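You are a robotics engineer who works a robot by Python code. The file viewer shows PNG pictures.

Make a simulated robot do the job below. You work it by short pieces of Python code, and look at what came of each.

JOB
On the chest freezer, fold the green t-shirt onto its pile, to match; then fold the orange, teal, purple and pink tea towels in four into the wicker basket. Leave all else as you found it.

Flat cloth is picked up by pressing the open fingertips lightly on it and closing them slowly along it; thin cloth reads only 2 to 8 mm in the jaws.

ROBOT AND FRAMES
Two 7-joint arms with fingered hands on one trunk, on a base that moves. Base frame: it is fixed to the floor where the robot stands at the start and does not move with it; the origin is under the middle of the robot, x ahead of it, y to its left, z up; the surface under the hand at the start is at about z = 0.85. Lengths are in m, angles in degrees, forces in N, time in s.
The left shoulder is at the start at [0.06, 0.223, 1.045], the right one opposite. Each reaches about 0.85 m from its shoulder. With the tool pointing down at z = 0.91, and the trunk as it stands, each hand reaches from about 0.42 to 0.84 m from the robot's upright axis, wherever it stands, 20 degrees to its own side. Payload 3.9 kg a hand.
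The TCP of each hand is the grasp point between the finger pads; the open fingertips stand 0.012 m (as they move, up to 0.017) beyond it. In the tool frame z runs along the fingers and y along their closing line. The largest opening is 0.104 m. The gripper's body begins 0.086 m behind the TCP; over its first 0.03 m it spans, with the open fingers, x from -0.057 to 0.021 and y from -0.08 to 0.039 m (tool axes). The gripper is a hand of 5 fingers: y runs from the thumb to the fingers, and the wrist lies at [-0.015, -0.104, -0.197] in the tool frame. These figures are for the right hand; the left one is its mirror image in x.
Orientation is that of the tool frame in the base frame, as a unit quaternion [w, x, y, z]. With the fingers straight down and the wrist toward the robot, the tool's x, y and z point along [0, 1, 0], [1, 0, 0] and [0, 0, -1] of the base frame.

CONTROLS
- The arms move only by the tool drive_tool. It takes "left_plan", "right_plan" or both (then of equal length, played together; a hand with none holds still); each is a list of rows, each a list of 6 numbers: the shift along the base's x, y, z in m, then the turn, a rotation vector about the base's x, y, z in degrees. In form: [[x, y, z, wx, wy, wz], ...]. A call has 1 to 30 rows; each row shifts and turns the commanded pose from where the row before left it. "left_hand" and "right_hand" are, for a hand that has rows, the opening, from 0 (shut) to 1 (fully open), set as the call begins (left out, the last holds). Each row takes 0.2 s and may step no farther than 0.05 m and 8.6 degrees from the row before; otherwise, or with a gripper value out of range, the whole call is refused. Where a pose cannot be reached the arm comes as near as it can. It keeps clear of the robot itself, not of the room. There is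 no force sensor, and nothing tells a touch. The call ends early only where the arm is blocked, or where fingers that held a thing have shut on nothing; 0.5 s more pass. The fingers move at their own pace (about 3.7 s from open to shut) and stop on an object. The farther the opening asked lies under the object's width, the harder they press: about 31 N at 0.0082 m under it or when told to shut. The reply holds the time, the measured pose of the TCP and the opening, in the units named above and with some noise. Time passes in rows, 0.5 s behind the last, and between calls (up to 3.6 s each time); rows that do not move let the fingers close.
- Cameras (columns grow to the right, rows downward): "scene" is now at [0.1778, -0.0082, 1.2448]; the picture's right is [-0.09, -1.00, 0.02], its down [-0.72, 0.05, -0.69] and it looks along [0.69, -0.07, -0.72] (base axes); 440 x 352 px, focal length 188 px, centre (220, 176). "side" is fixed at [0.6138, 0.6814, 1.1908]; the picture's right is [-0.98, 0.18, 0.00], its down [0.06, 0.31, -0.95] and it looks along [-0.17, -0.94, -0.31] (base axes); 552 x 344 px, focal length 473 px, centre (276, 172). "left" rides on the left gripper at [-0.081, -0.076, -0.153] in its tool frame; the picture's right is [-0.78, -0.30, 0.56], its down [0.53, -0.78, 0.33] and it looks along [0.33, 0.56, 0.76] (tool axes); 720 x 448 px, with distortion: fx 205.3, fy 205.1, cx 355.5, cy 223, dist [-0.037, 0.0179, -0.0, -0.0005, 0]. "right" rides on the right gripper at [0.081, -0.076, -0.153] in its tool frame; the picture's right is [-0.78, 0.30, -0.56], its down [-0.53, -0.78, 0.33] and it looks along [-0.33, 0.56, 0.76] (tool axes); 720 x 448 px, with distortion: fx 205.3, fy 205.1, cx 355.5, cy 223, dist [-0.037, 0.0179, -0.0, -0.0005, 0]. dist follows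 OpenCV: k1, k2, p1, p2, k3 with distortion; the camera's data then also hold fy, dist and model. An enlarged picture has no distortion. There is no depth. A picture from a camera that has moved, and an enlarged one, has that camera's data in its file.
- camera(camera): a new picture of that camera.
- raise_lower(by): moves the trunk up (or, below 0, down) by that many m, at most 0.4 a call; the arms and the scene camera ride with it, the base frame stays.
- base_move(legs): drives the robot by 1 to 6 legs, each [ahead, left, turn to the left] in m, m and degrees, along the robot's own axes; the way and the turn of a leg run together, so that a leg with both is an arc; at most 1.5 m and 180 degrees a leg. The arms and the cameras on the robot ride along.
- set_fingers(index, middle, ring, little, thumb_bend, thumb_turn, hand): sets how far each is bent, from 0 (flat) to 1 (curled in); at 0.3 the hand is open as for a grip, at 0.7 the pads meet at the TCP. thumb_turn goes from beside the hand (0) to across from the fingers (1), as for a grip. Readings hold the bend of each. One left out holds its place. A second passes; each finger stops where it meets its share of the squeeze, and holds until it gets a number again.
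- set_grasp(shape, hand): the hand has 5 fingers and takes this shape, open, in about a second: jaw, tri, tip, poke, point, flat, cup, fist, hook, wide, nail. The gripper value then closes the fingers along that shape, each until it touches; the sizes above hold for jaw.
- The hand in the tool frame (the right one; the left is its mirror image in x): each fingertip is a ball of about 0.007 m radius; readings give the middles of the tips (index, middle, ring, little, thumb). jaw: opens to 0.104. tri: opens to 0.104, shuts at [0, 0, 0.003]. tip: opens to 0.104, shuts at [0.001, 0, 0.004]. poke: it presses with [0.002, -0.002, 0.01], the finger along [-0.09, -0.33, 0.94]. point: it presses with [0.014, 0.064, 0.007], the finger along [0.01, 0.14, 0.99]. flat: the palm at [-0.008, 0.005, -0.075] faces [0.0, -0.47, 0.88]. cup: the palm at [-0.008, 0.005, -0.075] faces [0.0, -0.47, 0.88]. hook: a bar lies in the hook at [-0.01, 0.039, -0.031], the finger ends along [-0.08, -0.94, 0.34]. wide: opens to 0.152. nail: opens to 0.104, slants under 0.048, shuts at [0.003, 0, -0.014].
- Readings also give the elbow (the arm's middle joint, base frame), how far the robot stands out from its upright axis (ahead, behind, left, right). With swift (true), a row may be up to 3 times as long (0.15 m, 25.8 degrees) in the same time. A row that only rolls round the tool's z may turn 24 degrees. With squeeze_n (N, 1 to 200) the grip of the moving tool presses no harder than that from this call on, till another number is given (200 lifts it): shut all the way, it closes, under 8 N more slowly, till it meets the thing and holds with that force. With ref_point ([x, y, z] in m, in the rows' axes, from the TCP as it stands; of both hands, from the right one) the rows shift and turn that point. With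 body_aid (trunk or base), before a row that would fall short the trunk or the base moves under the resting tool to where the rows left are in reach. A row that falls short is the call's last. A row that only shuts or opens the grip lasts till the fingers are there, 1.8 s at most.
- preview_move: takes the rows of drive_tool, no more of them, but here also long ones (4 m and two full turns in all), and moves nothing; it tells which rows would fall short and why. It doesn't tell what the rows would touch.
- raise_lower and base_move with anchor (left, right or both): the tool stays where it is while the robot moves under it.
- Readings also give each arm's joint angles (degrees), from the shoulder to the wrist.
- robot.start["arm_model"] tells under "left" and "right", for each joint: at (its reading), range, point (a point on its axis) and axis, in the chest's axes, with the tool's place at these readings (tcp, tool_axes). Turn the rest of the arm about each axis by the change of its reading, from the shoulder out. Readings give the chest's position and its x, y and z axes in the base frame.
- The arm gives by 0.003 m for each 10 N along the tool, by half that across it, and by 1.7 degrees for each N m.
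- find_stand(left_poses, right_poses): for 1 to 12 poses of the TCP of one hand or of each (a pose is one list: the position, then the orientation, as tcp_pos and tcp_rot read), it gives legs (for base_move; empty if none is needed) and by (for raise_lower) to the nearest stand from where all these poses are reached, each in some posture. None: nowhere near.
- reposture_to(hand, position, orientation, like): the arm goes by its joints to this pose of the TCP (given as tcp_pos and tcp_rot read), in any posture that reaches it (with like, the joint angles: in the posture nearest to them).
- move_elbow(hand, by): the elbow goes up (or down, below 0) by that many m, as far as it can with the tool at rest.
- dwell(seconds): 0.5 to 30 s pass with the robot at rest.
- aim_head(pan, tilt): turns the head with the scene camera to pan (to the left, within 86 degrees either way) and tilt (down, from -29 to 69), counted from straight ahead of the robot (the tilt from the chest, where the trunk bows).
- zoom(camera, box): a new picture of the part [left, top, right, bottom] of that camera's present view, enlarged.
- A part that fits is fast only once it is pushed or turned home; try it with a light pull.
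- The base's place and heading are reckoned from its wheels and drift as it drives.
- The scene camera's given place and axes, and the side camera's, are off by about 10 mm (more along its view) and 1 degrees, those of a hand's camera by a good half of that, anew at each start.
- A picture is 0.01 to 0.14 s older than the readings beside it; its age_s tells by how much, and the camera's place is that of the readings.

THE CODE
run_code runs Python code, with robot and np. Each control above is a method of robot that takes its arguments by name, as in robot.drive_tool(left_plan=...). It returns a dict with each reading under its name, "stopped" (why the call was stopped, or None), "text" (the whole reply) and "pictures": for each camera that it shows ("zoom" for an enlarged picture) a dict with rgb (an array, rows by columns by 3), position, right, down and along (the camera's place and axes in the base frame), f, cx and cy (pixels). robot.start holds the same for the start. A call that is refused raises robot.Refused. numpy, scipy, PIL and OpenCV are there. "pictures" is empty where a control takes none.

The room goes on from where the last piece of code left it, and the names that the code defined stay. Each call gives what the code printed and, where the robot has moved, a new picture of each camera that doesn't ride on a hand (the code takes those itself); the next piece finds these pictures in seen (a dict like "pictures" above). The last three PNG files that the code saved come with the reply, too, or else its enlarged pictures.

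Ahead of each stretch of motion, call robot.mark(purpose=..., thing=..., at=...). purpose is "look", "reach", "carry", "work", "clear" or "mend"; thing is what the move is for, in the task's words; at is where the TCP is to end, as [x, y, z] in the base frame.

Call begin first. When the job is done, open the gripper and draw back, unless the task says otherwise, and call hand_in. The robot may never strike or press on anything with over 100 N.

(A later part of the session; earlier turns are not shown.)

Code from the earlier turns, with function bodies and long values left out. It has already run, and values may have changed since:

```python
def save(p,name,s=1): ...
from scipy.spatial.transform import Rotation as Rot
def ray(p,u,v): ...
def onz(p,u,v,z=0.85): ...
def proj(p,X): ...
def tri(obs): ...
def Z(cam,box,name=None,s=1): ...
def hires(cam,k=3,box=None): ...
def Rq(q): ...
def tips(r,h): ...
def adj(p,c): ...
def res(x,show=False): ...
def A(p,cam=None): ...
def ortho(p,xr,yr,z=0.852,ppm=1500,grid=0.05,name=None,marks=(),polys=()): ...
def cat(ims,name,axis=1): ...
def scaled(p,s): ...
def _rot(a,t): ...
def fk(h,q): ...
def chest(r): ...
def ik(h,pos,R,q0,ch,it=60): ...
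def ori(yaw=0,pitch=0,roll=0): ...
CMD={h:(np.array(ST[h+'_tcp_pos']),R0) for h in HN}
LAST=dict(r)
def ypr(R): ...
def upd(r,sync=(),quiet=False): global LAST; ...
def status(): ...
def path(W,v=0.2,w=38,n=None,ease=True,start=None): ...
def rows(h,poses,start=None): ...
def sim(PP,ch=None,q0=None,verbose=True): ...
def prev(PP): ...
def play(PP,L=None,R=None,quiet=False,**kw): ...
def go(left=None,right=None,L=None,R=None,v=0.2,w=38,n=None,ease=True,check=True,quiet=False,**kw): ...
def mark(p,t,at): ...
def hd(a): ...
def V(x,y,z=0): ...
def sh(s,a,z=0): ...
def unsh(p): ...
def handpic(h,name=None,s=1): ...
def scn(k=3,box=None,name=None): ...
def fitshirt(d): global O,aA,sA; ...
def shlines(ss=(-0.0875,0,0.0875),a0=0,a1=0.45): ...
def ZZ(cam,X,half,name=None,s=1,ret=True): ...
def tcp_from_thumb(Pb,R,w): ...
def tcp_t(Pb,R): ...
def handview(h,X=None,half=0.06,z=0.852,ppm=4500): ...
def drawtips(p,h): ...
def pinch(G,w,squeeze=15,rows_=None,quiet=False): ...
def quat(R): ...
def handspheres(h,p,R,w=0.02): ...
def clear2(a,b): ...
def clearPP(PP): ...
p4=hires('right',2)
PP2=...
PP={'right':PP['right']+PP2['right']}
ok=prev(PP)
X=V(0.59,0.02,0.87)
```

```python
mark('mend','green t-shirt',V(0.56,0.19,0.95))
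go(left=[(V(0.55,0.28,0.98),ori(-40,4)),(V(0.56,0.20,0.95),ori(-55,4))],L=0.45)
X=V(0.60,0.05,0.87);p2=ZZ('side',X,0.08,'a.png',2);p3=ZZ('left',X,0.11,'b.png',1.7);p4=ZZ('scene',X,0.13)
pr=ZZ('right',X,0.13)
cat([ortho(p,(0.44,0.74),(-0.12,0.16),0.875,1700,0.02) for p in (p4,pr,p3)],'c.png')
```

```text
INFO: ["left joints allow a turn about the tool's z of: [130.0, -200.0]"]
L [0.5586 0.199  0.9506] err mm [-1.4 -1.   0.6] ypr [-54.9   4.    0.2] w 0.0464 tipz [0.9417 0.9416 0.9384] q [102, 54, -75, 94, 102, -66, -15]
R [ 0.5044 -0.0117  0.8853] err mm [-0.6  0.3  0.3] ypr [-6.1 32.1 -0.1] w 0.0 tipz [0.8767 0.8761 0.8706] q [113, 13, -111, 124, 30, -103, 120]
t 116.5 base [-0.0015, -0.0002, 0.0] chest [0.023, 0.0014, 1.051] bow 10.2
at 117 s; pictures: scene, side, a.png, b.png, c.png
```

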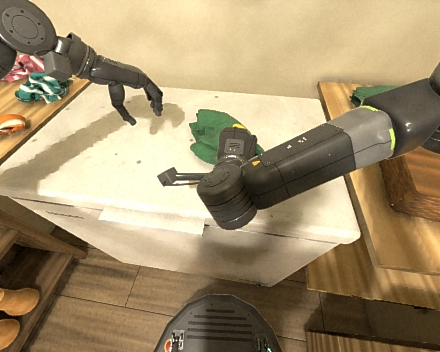

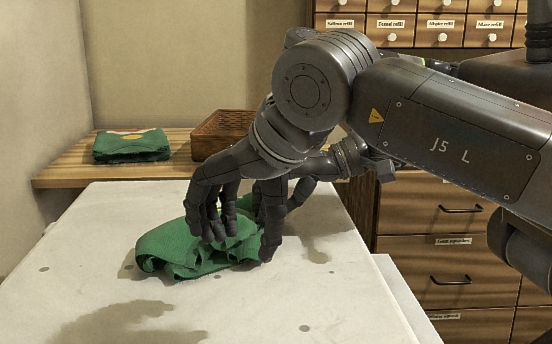

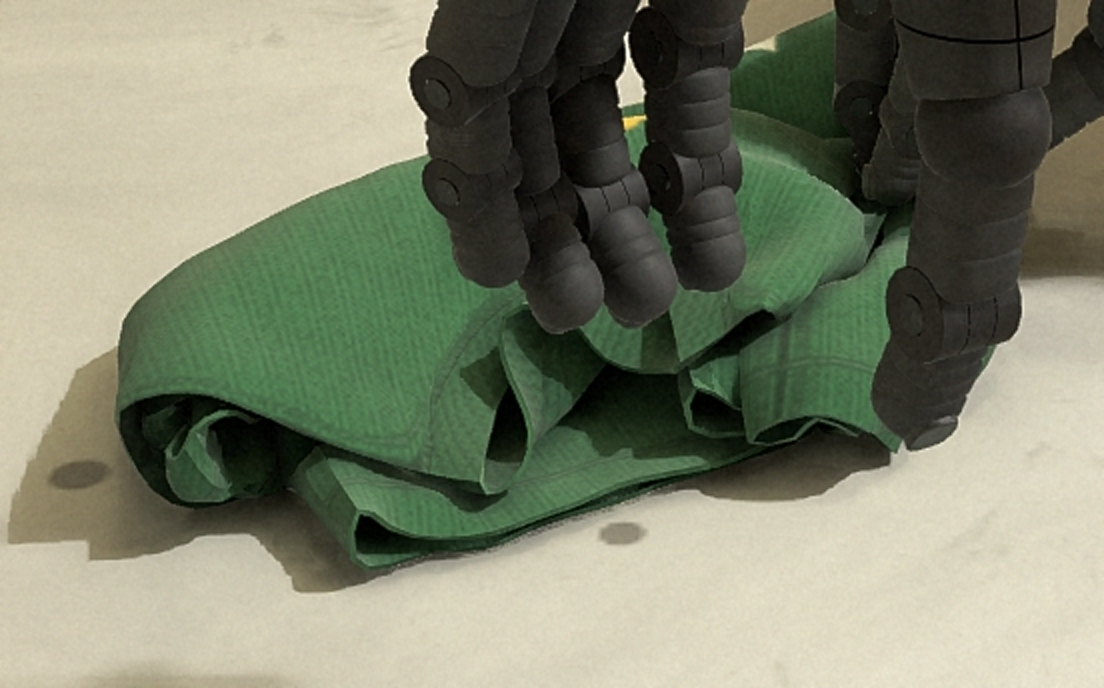

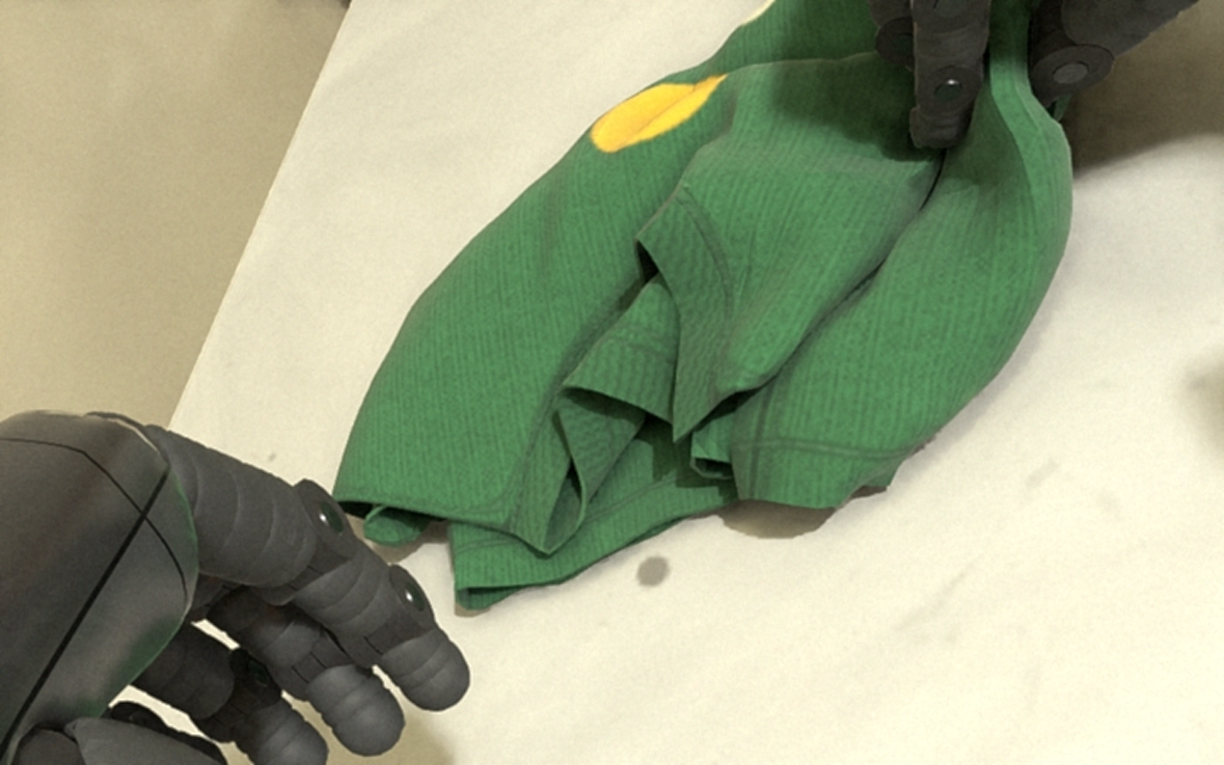

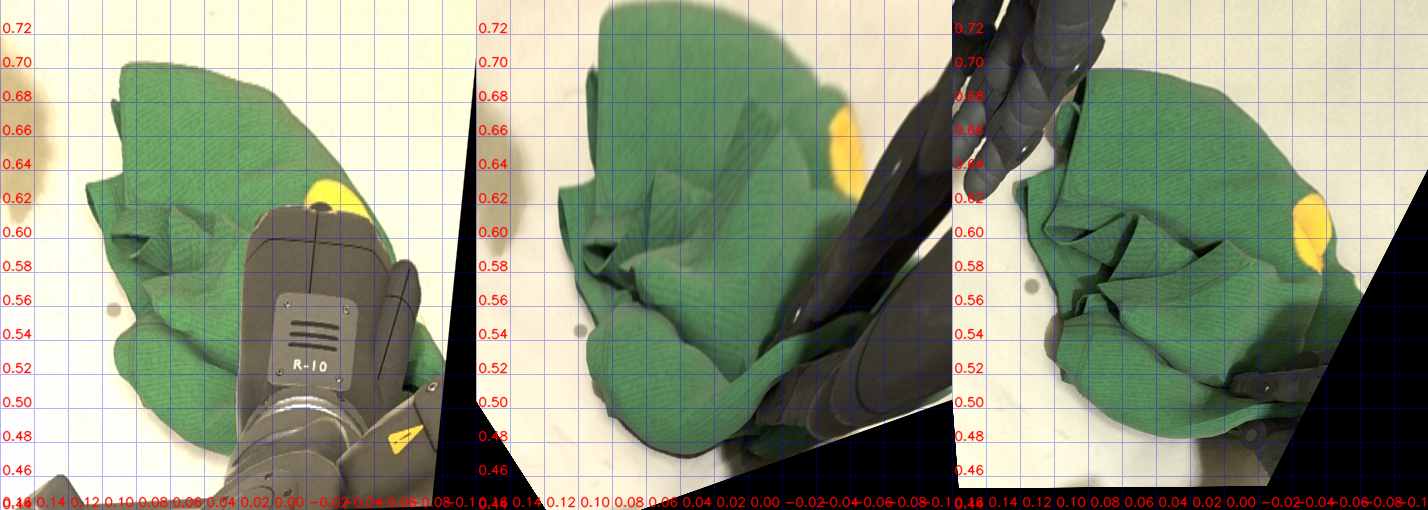

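```python
p=CMD['right'][0]
mark('mend','green t-shirt',V(0.50,-0.17,0.98))
go(right=[(p+V(0.002,0,0.004),ori(-6,28)),(p+V(0,-0.004,0.02),ori(-6,18)),(p+V(-0.01,-0.03,0.06),ori(0,8)),(V(0.49,-0.17,0.98),ori(35,2))],R=0.4,v=0.1)
X=V(0.57,0.0,0.87);p3=ZZ('left',X,0.13,'b.png',1.5);p4=ZZ('scene',X,0.14,'a.png',2.2)
pr=ZZ('right',X,0.13,'c.png',1.5)
```

```text
INFO: ["right joints allow a turn about the tool's z of: [170.0, -180.0]"]
L [0.5588 0.1982 0.9508] err mm [-1.2 -1.8  0.8] ypr [-54.8   4.    0.2] w 0.0464 tipz [0.9419 0.9418 0.9386] q [102, 54, -75, 94, 102, -66, -15]
R [ 0.4907 -0.1701  0.9806] err mm [ 0.7 -0.1  0.6] ypr [35.   1.9 -0. ] w 0.0432 tipz [0.9703 0.9699 0.9691] q [118, 58, -87, 116, 90, -67, 26]
t 120.0 base [-0.0015, -0.0002, 0.0] chest [0.0226, 0.0001, 1.0514] bow 10.1
at 120 s; pictures: scene, side, b.png, a.png, c.png
```

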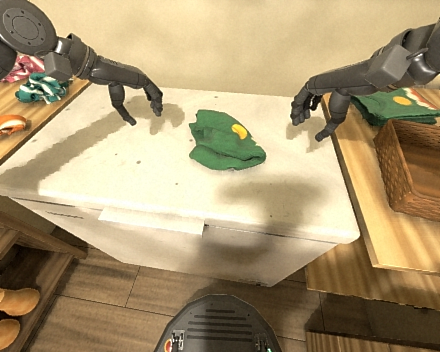

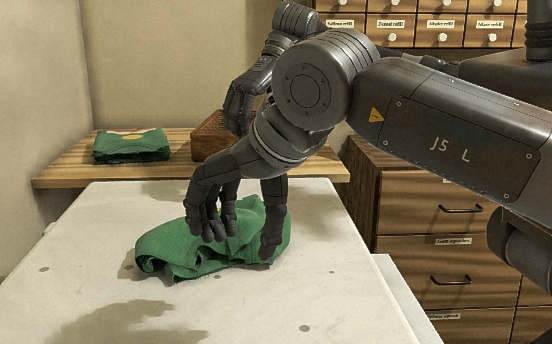

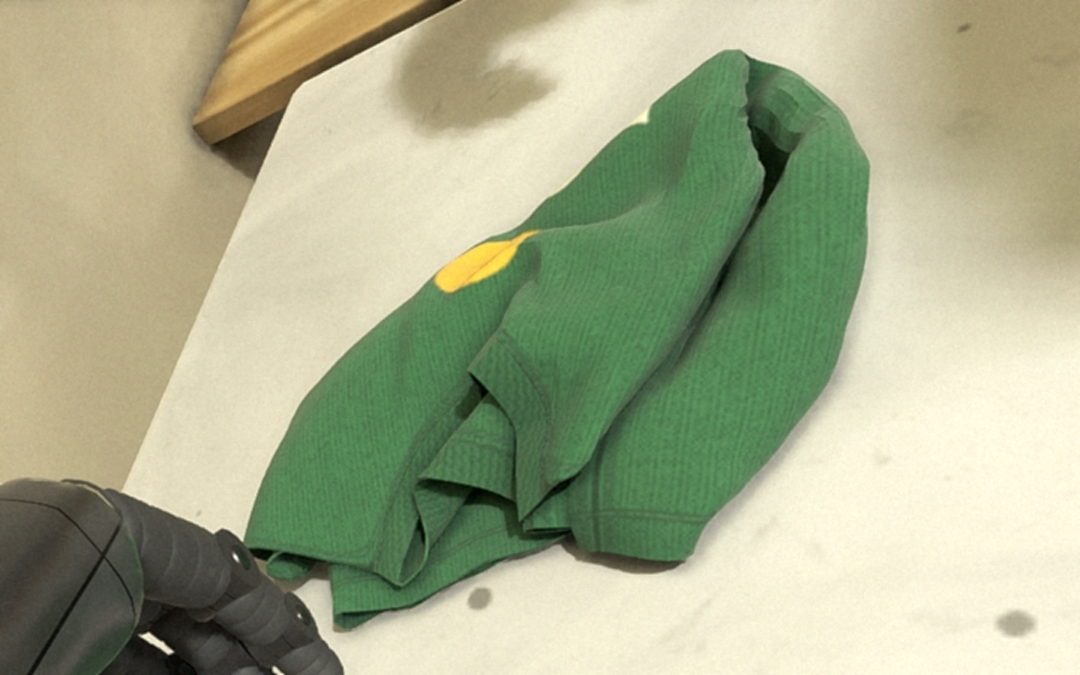

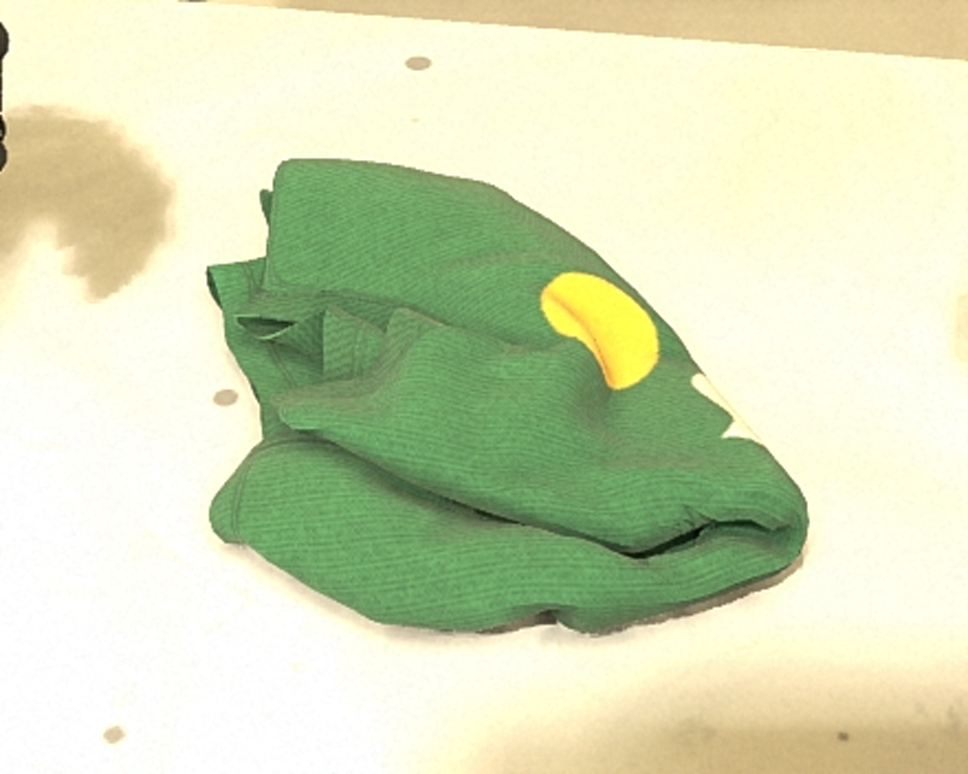

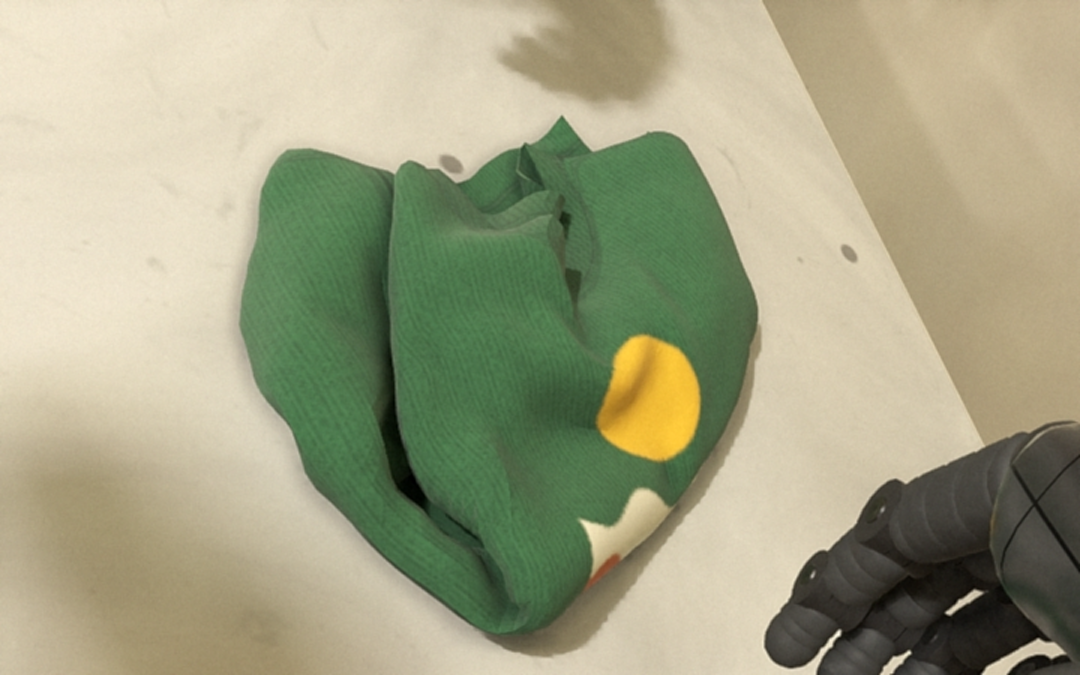

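```python
print('near shoulder corner',tri([(p4,283,414),(p3,570,476),(pr,403,168)]))
print('far neck pt',tri([(p4,238,318),(p3,403,586),(pr,523,145)]))
print('far shoulder',tri([(p4,283,163),(p3,248,548),(pr,668,135)]))
print('hem mid pt',tri([(p4,207,270),(p3,334,612),(pr,563,117)]))
print('sun',tri([(p4,605,330),(p3,485,262),(pr,650,398)]))
print('fold corner',tri([(p4,800,535),(p3,745,55),(pr,505,630)]))
p2=ZZ('side',V(0.62,0.09,0.87),0.05,'a.png',2)
p5=ZZ('left',V(0.62,0.09,0.87),0.05,'b.png',1.6)
p6=ZZ('right',V(0.62,0.08,0.87),0.06,'c.png',1.6)
```

```text
near shoulder corner (array([0.5435, 0.0712, 0.8809]), [[-2.2, 0.1], [-0.4, -1.4], [0.4, 1.6]])
far neck pt (array([0.6158, 0.0986, 0.8626]), [[-3.0, -0.4], [-3.7, -2.7], [-2.8, 3.3]])
far shoulder (array([0.6835, 0.0872, 0.8847]), [[-4.6, 1.2], [0.6, -2.1], [2.2, 1.8]])
hem mid pt (array([0.6428, 0.1122, 0.866 ]), [[1.3, -4.7], [-0.7, 1.0], [-3.8, 1.9]])
sun (array([ 0.5934, -0.0394,  0.8823]), [[-5.7, -6.1], [3.3, -0.6], [0.6, 5.5]])
fold corner (array([ 0.498 , -0.1023,  0.8787]), [[-0.9, -4.7], [12.4, 1.6], [9.7, -1.1]])
at 120 s; pictures: a.png, b.png, c.png
```

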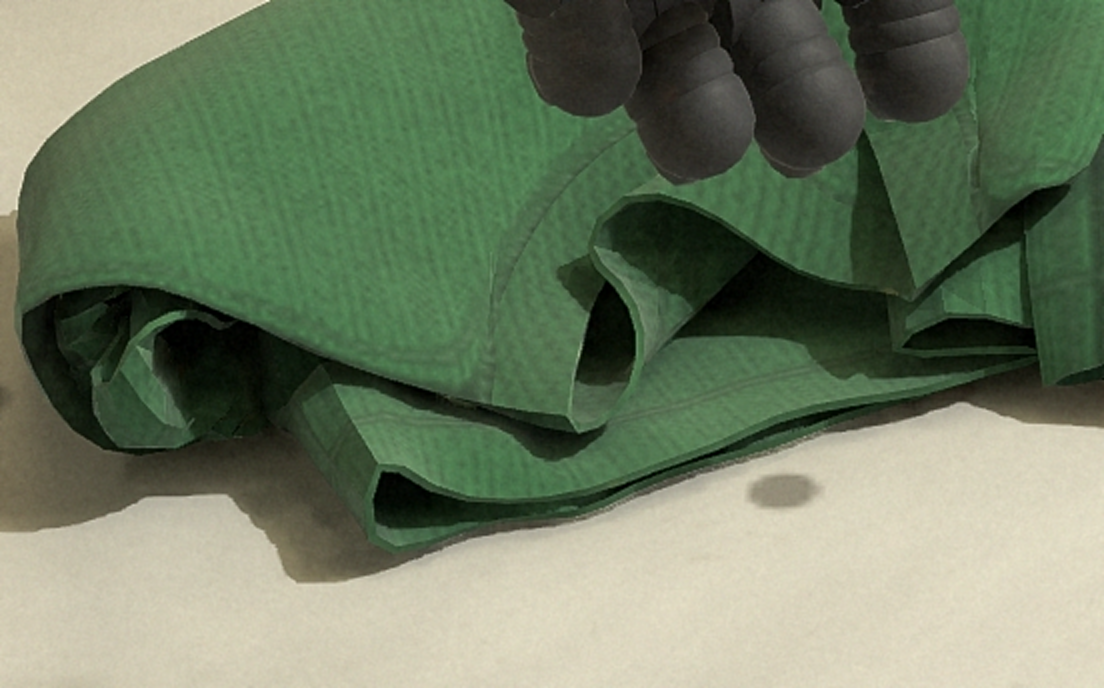

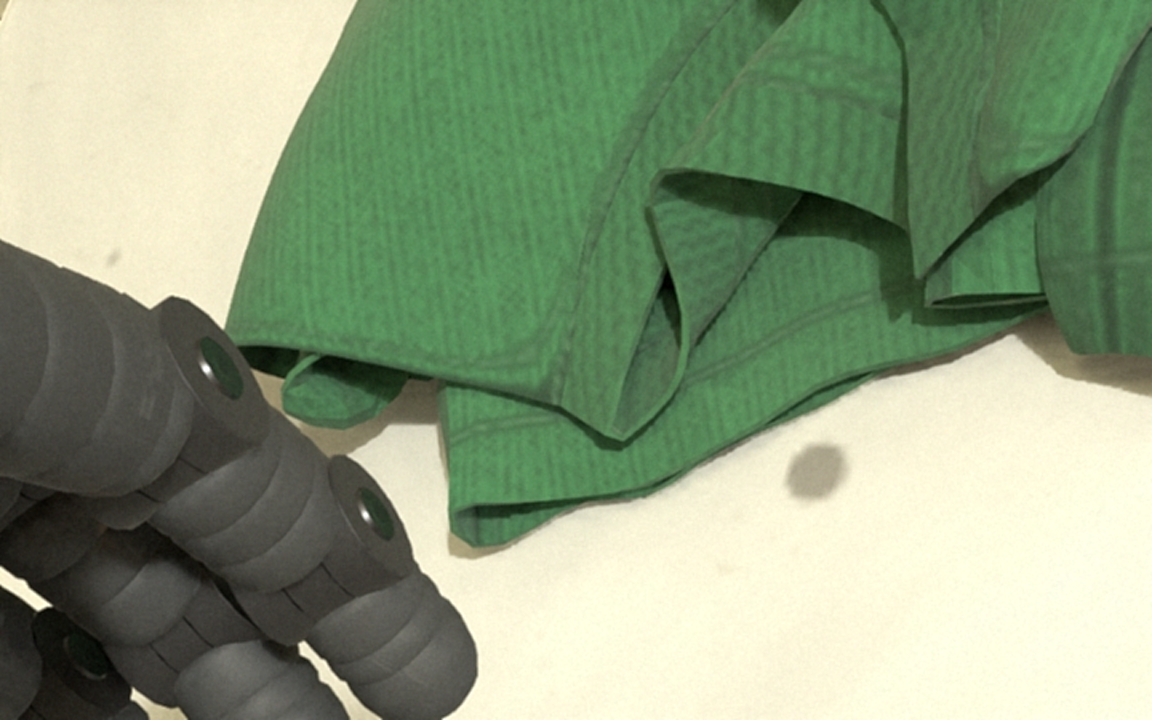

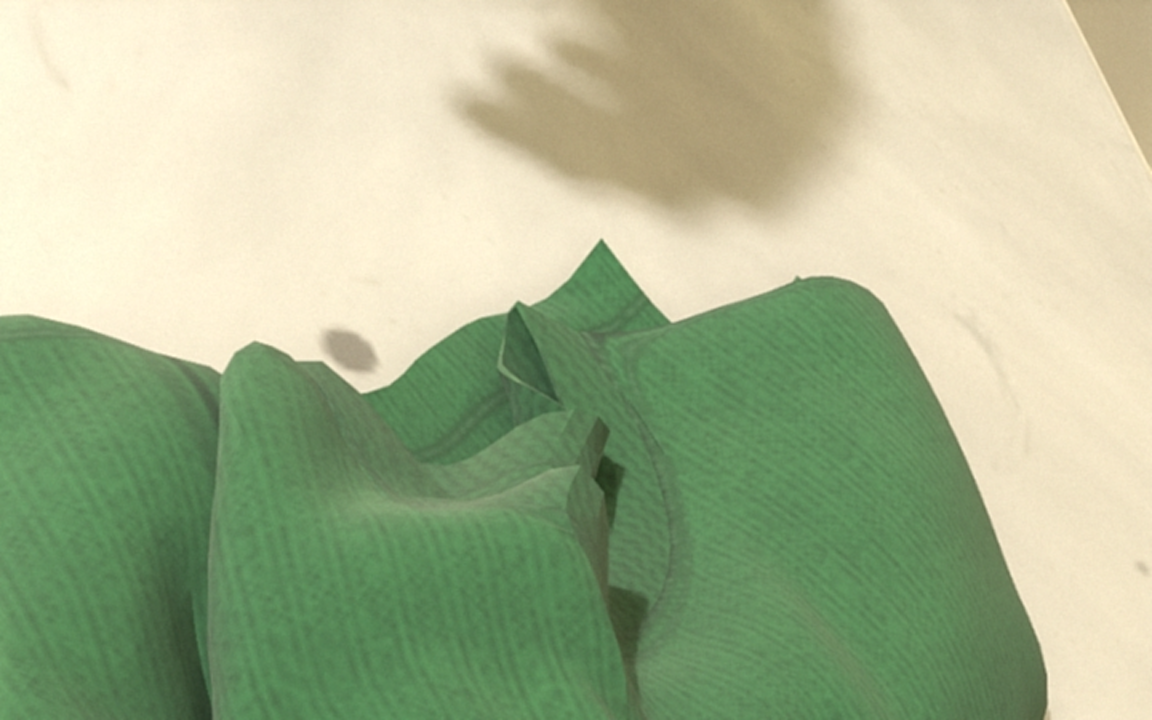

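```python
Xe,res_=tri([(p2,120,286),(p5,300,345),(p6,810,277)]);print(Xe,res_)
w=0.035;Rg=ori(-78,18)
Pt=V(Xe[0]-0.004,Xe[1]+0.012,Xe[2]-0.009)
gL=Pt-Rg.apply([0,-(w/2+0.0075),0.0025]);print(gL)
mark('mend','green t-shirt',gL)
PP=path({'left':[(gL+V(-0.04,0.05,0.055),ori(-70,12)),(gL+V(-0.003,0.012,0.02),Rg),(gL,Rg)]},v=0.12)
sim(PP);ok=prev(PP);clearPP(PP)
if ok:
    play(PP,L=w/0.104)
    _=ZZ('right',Xe,0.05,'a.png',1.3);_=ZZ('left',Xe,0.05,'b.png',1.3);_=ZZ('scene',Xe,0.05,'c.png',1.8)
```

```text
[0.6764 0.0885 0.8828] [[31.1, 8.2], [-26.7, 3.6], [5.1, 12.6]]
[0.6772 0.078  0.8839]
left rows 10 worst 0.0 at 6 margin 30 (9, 4) end q [ 86.  18. -50.  44. 102. -75. -62.] elbow [0.37 0.31 0.98]
PREVIEW every row is in reach
hand-hand clearance 0.246 at 9
INFO: ["left joints allow a turn about the tool's z of: [10.0, -170.0]"]
L [0.6768 0.0775 0.8851] err mm [-0.4 -0.5  1.2] ypr [-77.8  18.   -0.2] w 0.0357 tipz [0.8825 0.882  0.868 ] q [91, 22, -67, 46, 118, -69, -63]
R [ 0.49   -0.1704  0.98  ] err mm [ 0.  -0.4 -0. ] ypr [35.   1.9 -0. ] w 0.0432 tipz [0.9697 0.9693 0.9685] q [118, 58, -87, 116, 90, -67, 27]
t 123.2 base [-0.0015, -0.0002, 0.0] chest [0.0237, -0.0007, 1.0506] bow 10.2
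at 123 s; pictures: scene, side, a.png, b.png, c.png
```

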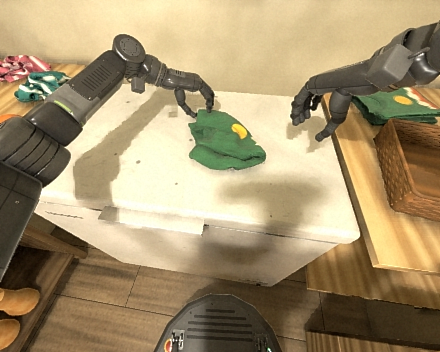

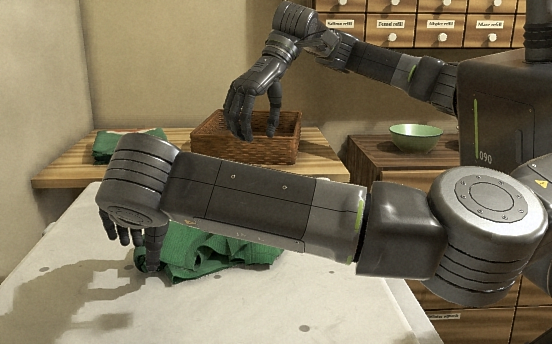

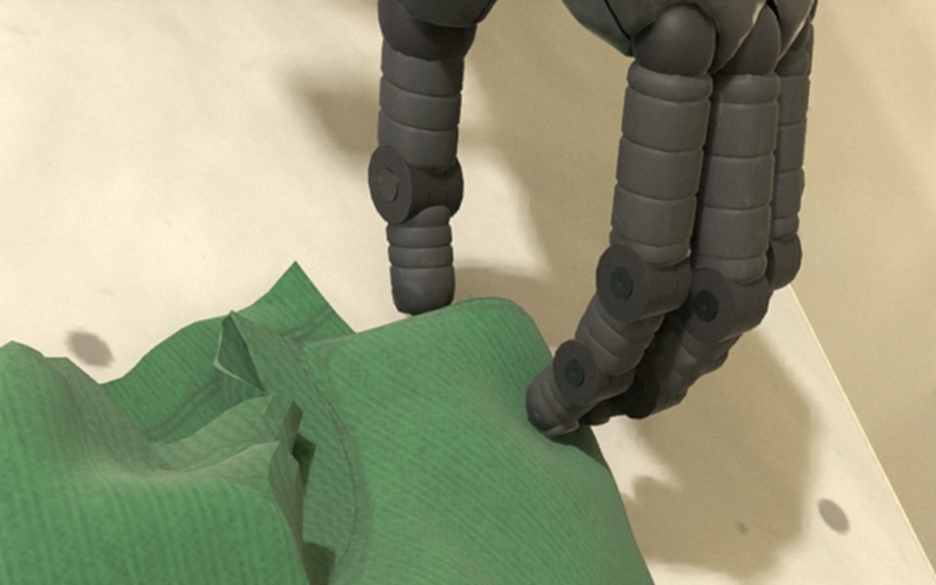

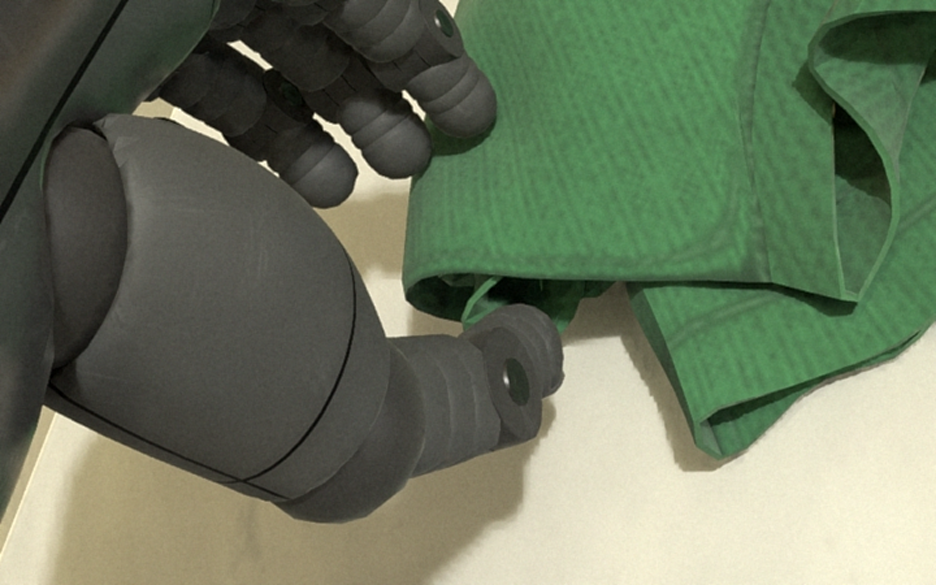

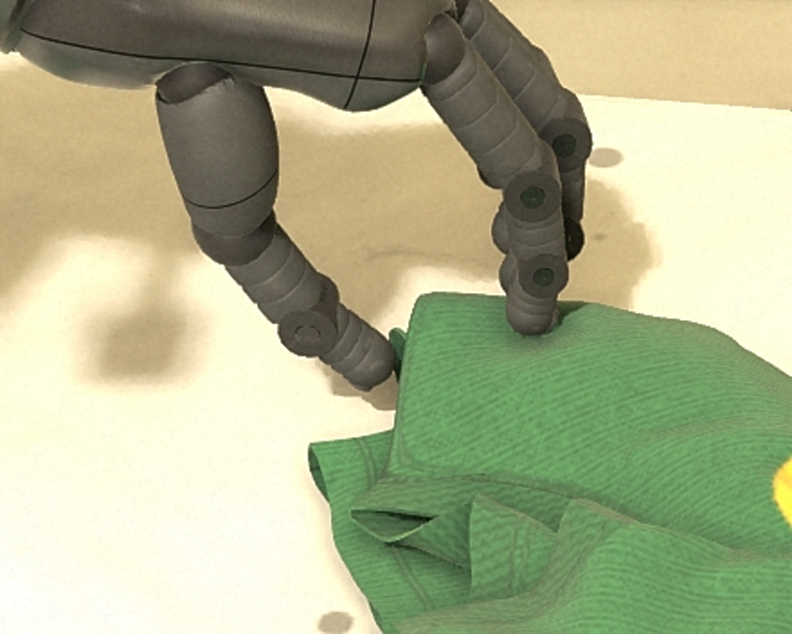

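```python
pinch({'left':V(0.003,-0.006,-0.002)},0.035,squeeze=25)
print(np.array(LAST['left_fingertips'])[[0,1,4]])
p=CMD['left'][0]
mark('mend','green t-shirt',V(0.62,0.10,1.30))
go(left=[(p+V(0,0,0.04),Rg),(V(0.66,0.07,1.0),ori(-70,18))],v=0.1)
_=ZZ('scene',V(0.62,0.05,0.93),0.13,'a.png',1.8)
print(np.array(LAST['left_fingertips'])[[0,1,4]])
```

```text
INFO: ["left joints allow a turn about the tool's z of: [10.0, -170.0]"]
L [0.6794 0.0711 0.8826] err mm [-0.8 -0.9  0.7] ypr [-77.8  18.   -0.2] w 0.0 tipz [0.8727 0.8703 0.868 ] q [91, 21, -67, 45, 117, -69, -63]
R [ 0.4899 -0.1704  0.9801] err mm [-0.1 -0.4  0.1] ypr [35.   1.9 -0. ] w 0.0432 tipz [0.9698 0.9694 0.9686] q [118, 58, -87, 116, 90, -67, 27]
t 125.7 base [-0.0015, -0.0002, 0.0] chest [0.0237, -0.0007, 1.0506] bow 10.2
[[-0.0067  0.0037  0.0043]
 [ 0.0085  0.0006  0.0057]
 [-0.0013 -0.0108  0.0045]]
INFO: ["left joints allow a turn about the tool's z of: [30.0, -160.0]"]
L [0.6593 0.0696 1.001 ] err mm [-0.7 -0.4  1. ] ypr [-69.8  18.   -0. ] w 0.0 tipz [0.9916 0.989  0.9864] q [102, 27, -68, 60, 114, -66, -40]
R [ 0.49   -0.1704  0.98  ] err mm [ 0.  -0.4 -0. ] ypr [35.   1.9 -0. ] w 0.0432 tipz [0.9697 0.9693 0.9685] q [119, 58, -87, 116, 90, -67, 27]
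t 127.9 base [-0.0015, -0.0002, 0.0] chest [0.0237, -0.0007, 1.0503] bow 10.3
[[-0.0057  0.0027  0.0034]
 [ 0.008   0.0012  0.0056]
 [-0.0013 -0.0108  0.0045]]
at 128 s; pictures: scene, side, a.png
```

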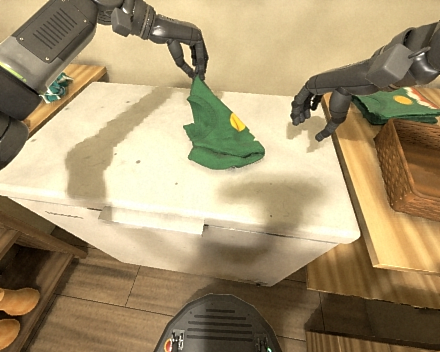

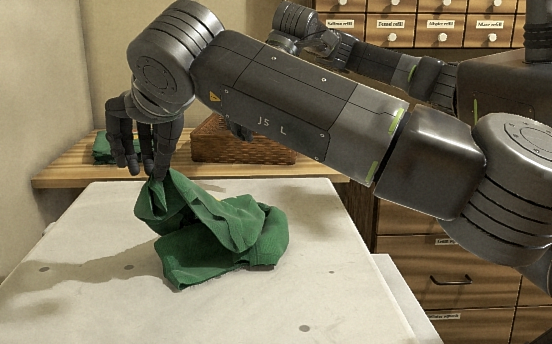

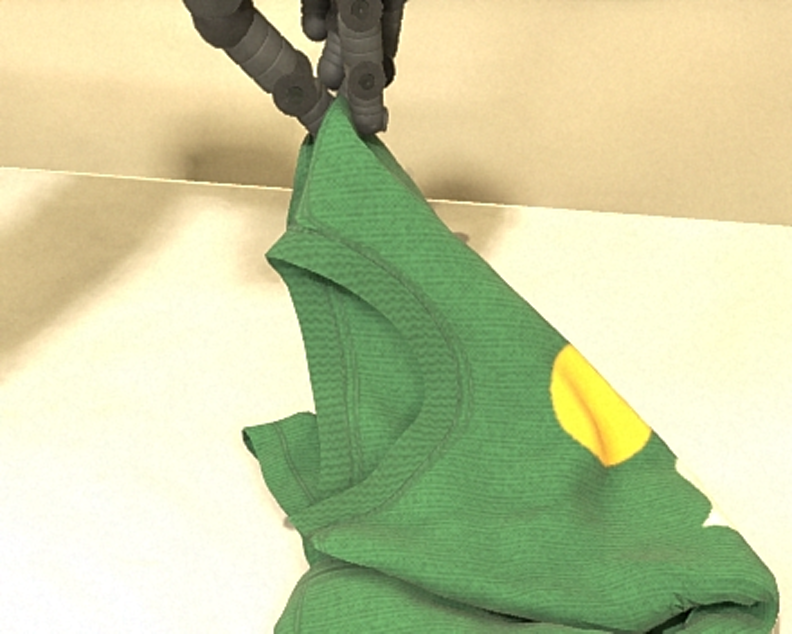

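```python
PP=path({'left':[(V(0.65,0.08,1.15),ori(-60,25)),(V(0.64,0.12,1.33),ori(-50,38))]},v=0.15)
sim(PP);ok=prev(PP)
if ok:
    play(PP,quiet=True)
    upd(robot.aim_head(pan=10,tilt=15))
    Hc=scn(3,[120,90,320,340],'a.png');Hs=A(hires('side',2));save(Hs,'b.png');save(hires('right',1.5),'c.png')
```

```text
left rows 13 worst 0.0 at 5 margin 31 (12, 4) end q [124.  22. -43.  45.  93. -74. -19.] elbow [0.34 0.33 1.18]
PREVIEW every row is in reach
INFO: ["left joints allow a turn about the tool's z of: [20.0, -100.0]"]
L [0.6388 0.1193 1.33  ] err mm [-1.2 -0.7  0. ] ypr [-49.9  38.   -0.1] w 0.0 tipz [1.322  1.3193 1.3128] q [130, 26, -63, 46, 110, -66, -19]
R [ 0.4899 -0.1701  0.9801] err mm [-0.1 -0.1  0.1] ypr [35.   1.9 -0. ] w 0.0432 tipz [0.9698 0.9694 0.9686] q [118, 58, -87, 116, 90, -67, 27]
t 133.3 base [-0.0015, -0.0002, 0.0] chest [0.023, -0.0004, 1.0512] bow 10.2
at 133 s; pictures: scene, side, a.png, b.png, c.png
```

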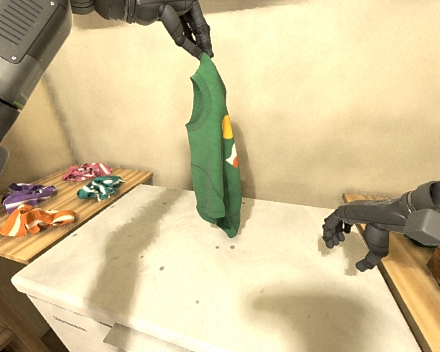

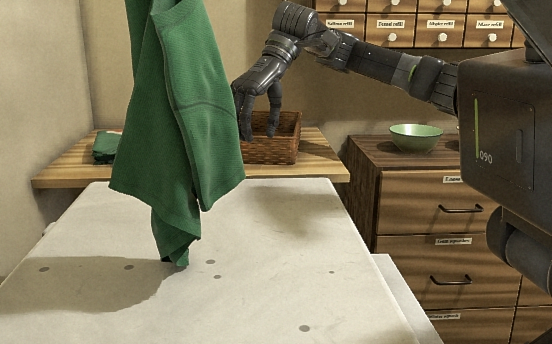

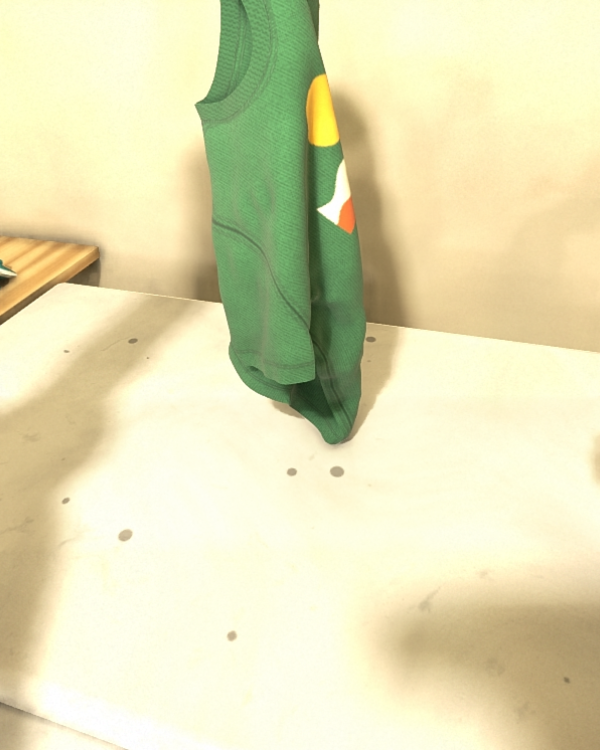

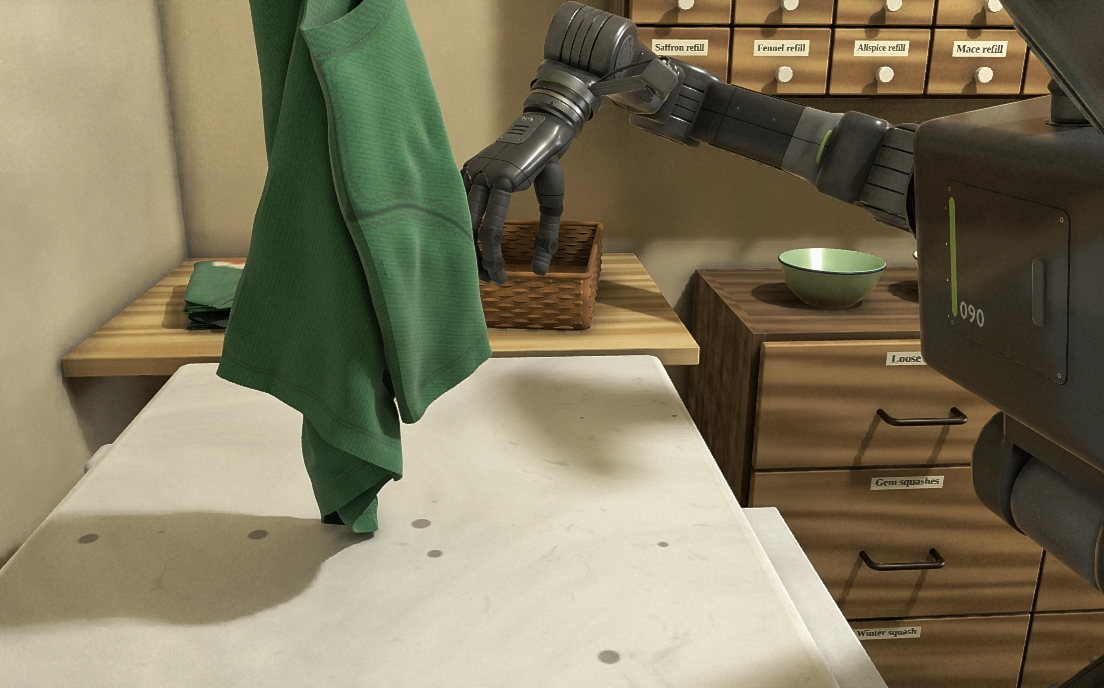

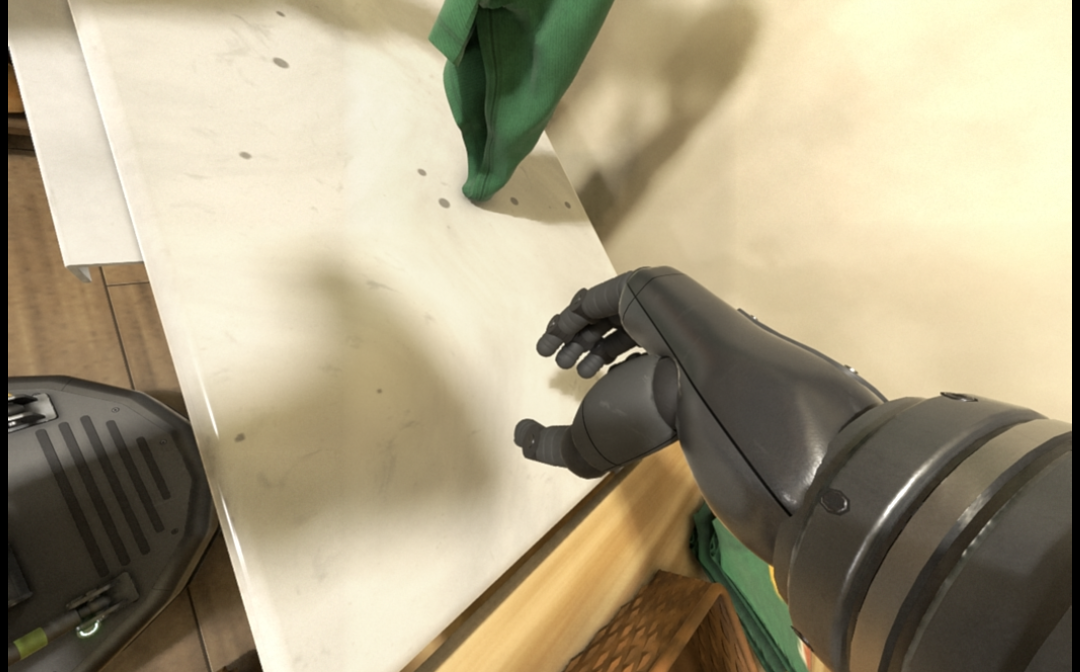

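```python
Xa,e=tri([(Hc,213,222),(Hs,351,217)]);print('armhole',Xa,e)
Xn,e=tri([(Hc,196,105),(Hs,301,29)]);print('neck',Xn,e)
Xt,e=tri([(Hc,231,362),(Hs,411,422)]);print('tip',Xt,e)
Xc,e=tri([(Hc,283,384),(Hs,491,356)]);print('cuff mid',Xc,e)
Xb,e=tri([(Hc,262,250),(Hs,468,230)]);print('seam mid',Xb,e)
ch=chest(LAST)
for p,y,pt in [(V(0.60,0.08,1.33),50,25),(V(0.57,0.10,1.32),50,25),(V(0.56,0.12,1.32),50,35),(V(0.56,0.12,1.32),70,30)]:
    q,e,a,P=ik('left',p,ori(y,pt),LAST['left_joint angles'],ch);print('L',q.round(),round(e,3),round(a,1),P[3],P[5])
for y,pt,ro in [(60,0,-50),(60,0,50),(50,10,-60)]:
    R_=ori(y,pt,ro);q,e,a,P=ik('right',V(0.52,0.10,1.08),R_,LAST['right_joint angles'],ch);print('R',R_.apply([0,0,1]),q.round(),round(e,3),round(a,1),P[3],P[5])
```

```text
armhole [0.6286 0.1691 1.0915] [[0.5, -2.4], [2.0, 3.6]]
neck [0.6473 0.1811 1.1857] [[-0.0, -0.8], [0.4, 1.4]]
tip [0.6004 0.1541 0.9668] [[1.4, -3.1], [3.7, 3.8]]
cuff mid [0.5479 0.0954 0.9868] [[0.1, -0.2], [0.2, 0.2]]
seam mid [0.5684 0.1151 1.083 ] [[-3.8, 13.0], [-8.9, -15.3]]
L [ 146.  -22.  -93.   15.   53. -102.   52.] 0.043 12.2 [0.2689 0.0807 1.2557] [ 0.449  -0.0854  1.4341]
L [ 155.   -9. -117.   34.   83. -106.   68.] 0.0 0.0 [0.2522 0.1516 1.3021] [ 0.4441 -0.0267  1.4546]
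L [ 159.   -1. -116.   56.   76. -106.   78.] 0.0 0.0 [0.2376 0.1966 1.3204] [ 0.4208 -0.0225  1.4217]
L [ 146.  -22. -125.   15.   71. -114.   61.] 0.023 7.2 [0.277  0.084  1.2497] [ 0.4815 -0.0721  1.4099]
R [ 0.6634 -0.383  -0.6428] [130.   3. -89.  96.  62. -80.  21.] 0.0 0.0 [ 0.3434 -0.2226  1.211 ] [0.3453 0.0804 1.2184]
R [-0.6634  0.383  -0.6428] [101.   4. -53.  50. 116. -86.  10.] 0.0 0.0 [ 0.3883 -0.2311  1.0602] [ 0.6071 -0.0708  1.1953]
R [ 0.7192 -0.4902 -0.4924] [136.  -3. -98.  99.  51. -88.  40.] 0.0 0.0 [ 0.3274 -0.1854  1.2317] [0.3163 0.1114 1.1719]
at 133 s; pictures: none, as the robot has not moved
```

```python
pL=V(0.575,0.14,1.315)
def rotz(v,a): return Rot.from_euler('z',a,degrees=True).apply(v)
Xa2=pL+rotz(Xa-CMD['left'][0],95);print(Xa2)
Rr=ori(50,5,-45)
pre=Xa2+V(0,0,0.03)-Rr.apply([0,0,0.06])+V(-0.01,-0.0,0)
print(pre)
PP=path({'left':[(V(0.60,0.13,1.325),ori(-5,37)),(pL,ori(45,36))],'right':[(V(0.45,-0.10,1.05),ori(40,3,-12)),(V(0.44,-0.02,1.11),ori(45,4,-25))]},w=32)
sim(PP);ok=prev(PP);clearPP(PP)
mark('mend','green t-shirt',pL)
if ok:
    play(PP,R=0.55)
    Hc=scn(3,[100,60,340,340],'a.png');Hs=A(hires('side',2));save(Hs,'b.png');Hr=A(hires('right',1.5));save(Hr,'c.png')
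```

```text
[0.5271 0.1243 1.0765]
[0.4822 0.1488 1.1488]
left rows 16 worst 0.0 at 1 margin 11 (15, 6) end q [ 157.    6. -111.   63.   70. -104.   77.] elbow [0.25 0.24 1.31]
right rows 16 worst 0.0 at 5 margin 24 (5, 4) end q [137.  26. -82. 112.  85. -84.  38.] elbow [ 0.3  -0.35  1.23]
PREVIEW every row is in reach
hand-hand clearance 0.064 at 14
INFO: ["left joints allow a turn about the tool's z of: [120.0, -40.0]", "right joints allow a turn about the tool's z of: [140.0, -120.0]"]
L [0.5742 0.139  1.315 ] err mm [-0.8 -1.  -0. ] ypr [45.1 36.1  0.1] w 0.0 tipz [1.3068 1.3035 1.298 ] q [152, 7, -102, 63, 61, -108, 75]
R [ 0.441  -0.0202  1.1102] err mm [ 1.  -0.2  0.2] ypr [ 45.    3.9 -25. ] w 0.056 tipz [1.0993 1.1072 1.0973] q [139, 26, -84, 112, 87, -82, 38]
t 136.9 base [-0.0015, -0.0002, 0.0] chest [0.0224, -0.0003, 1.0521] bow 10.1
at 138 s; pictures: scene, side, a.png, b.png, c.png
```

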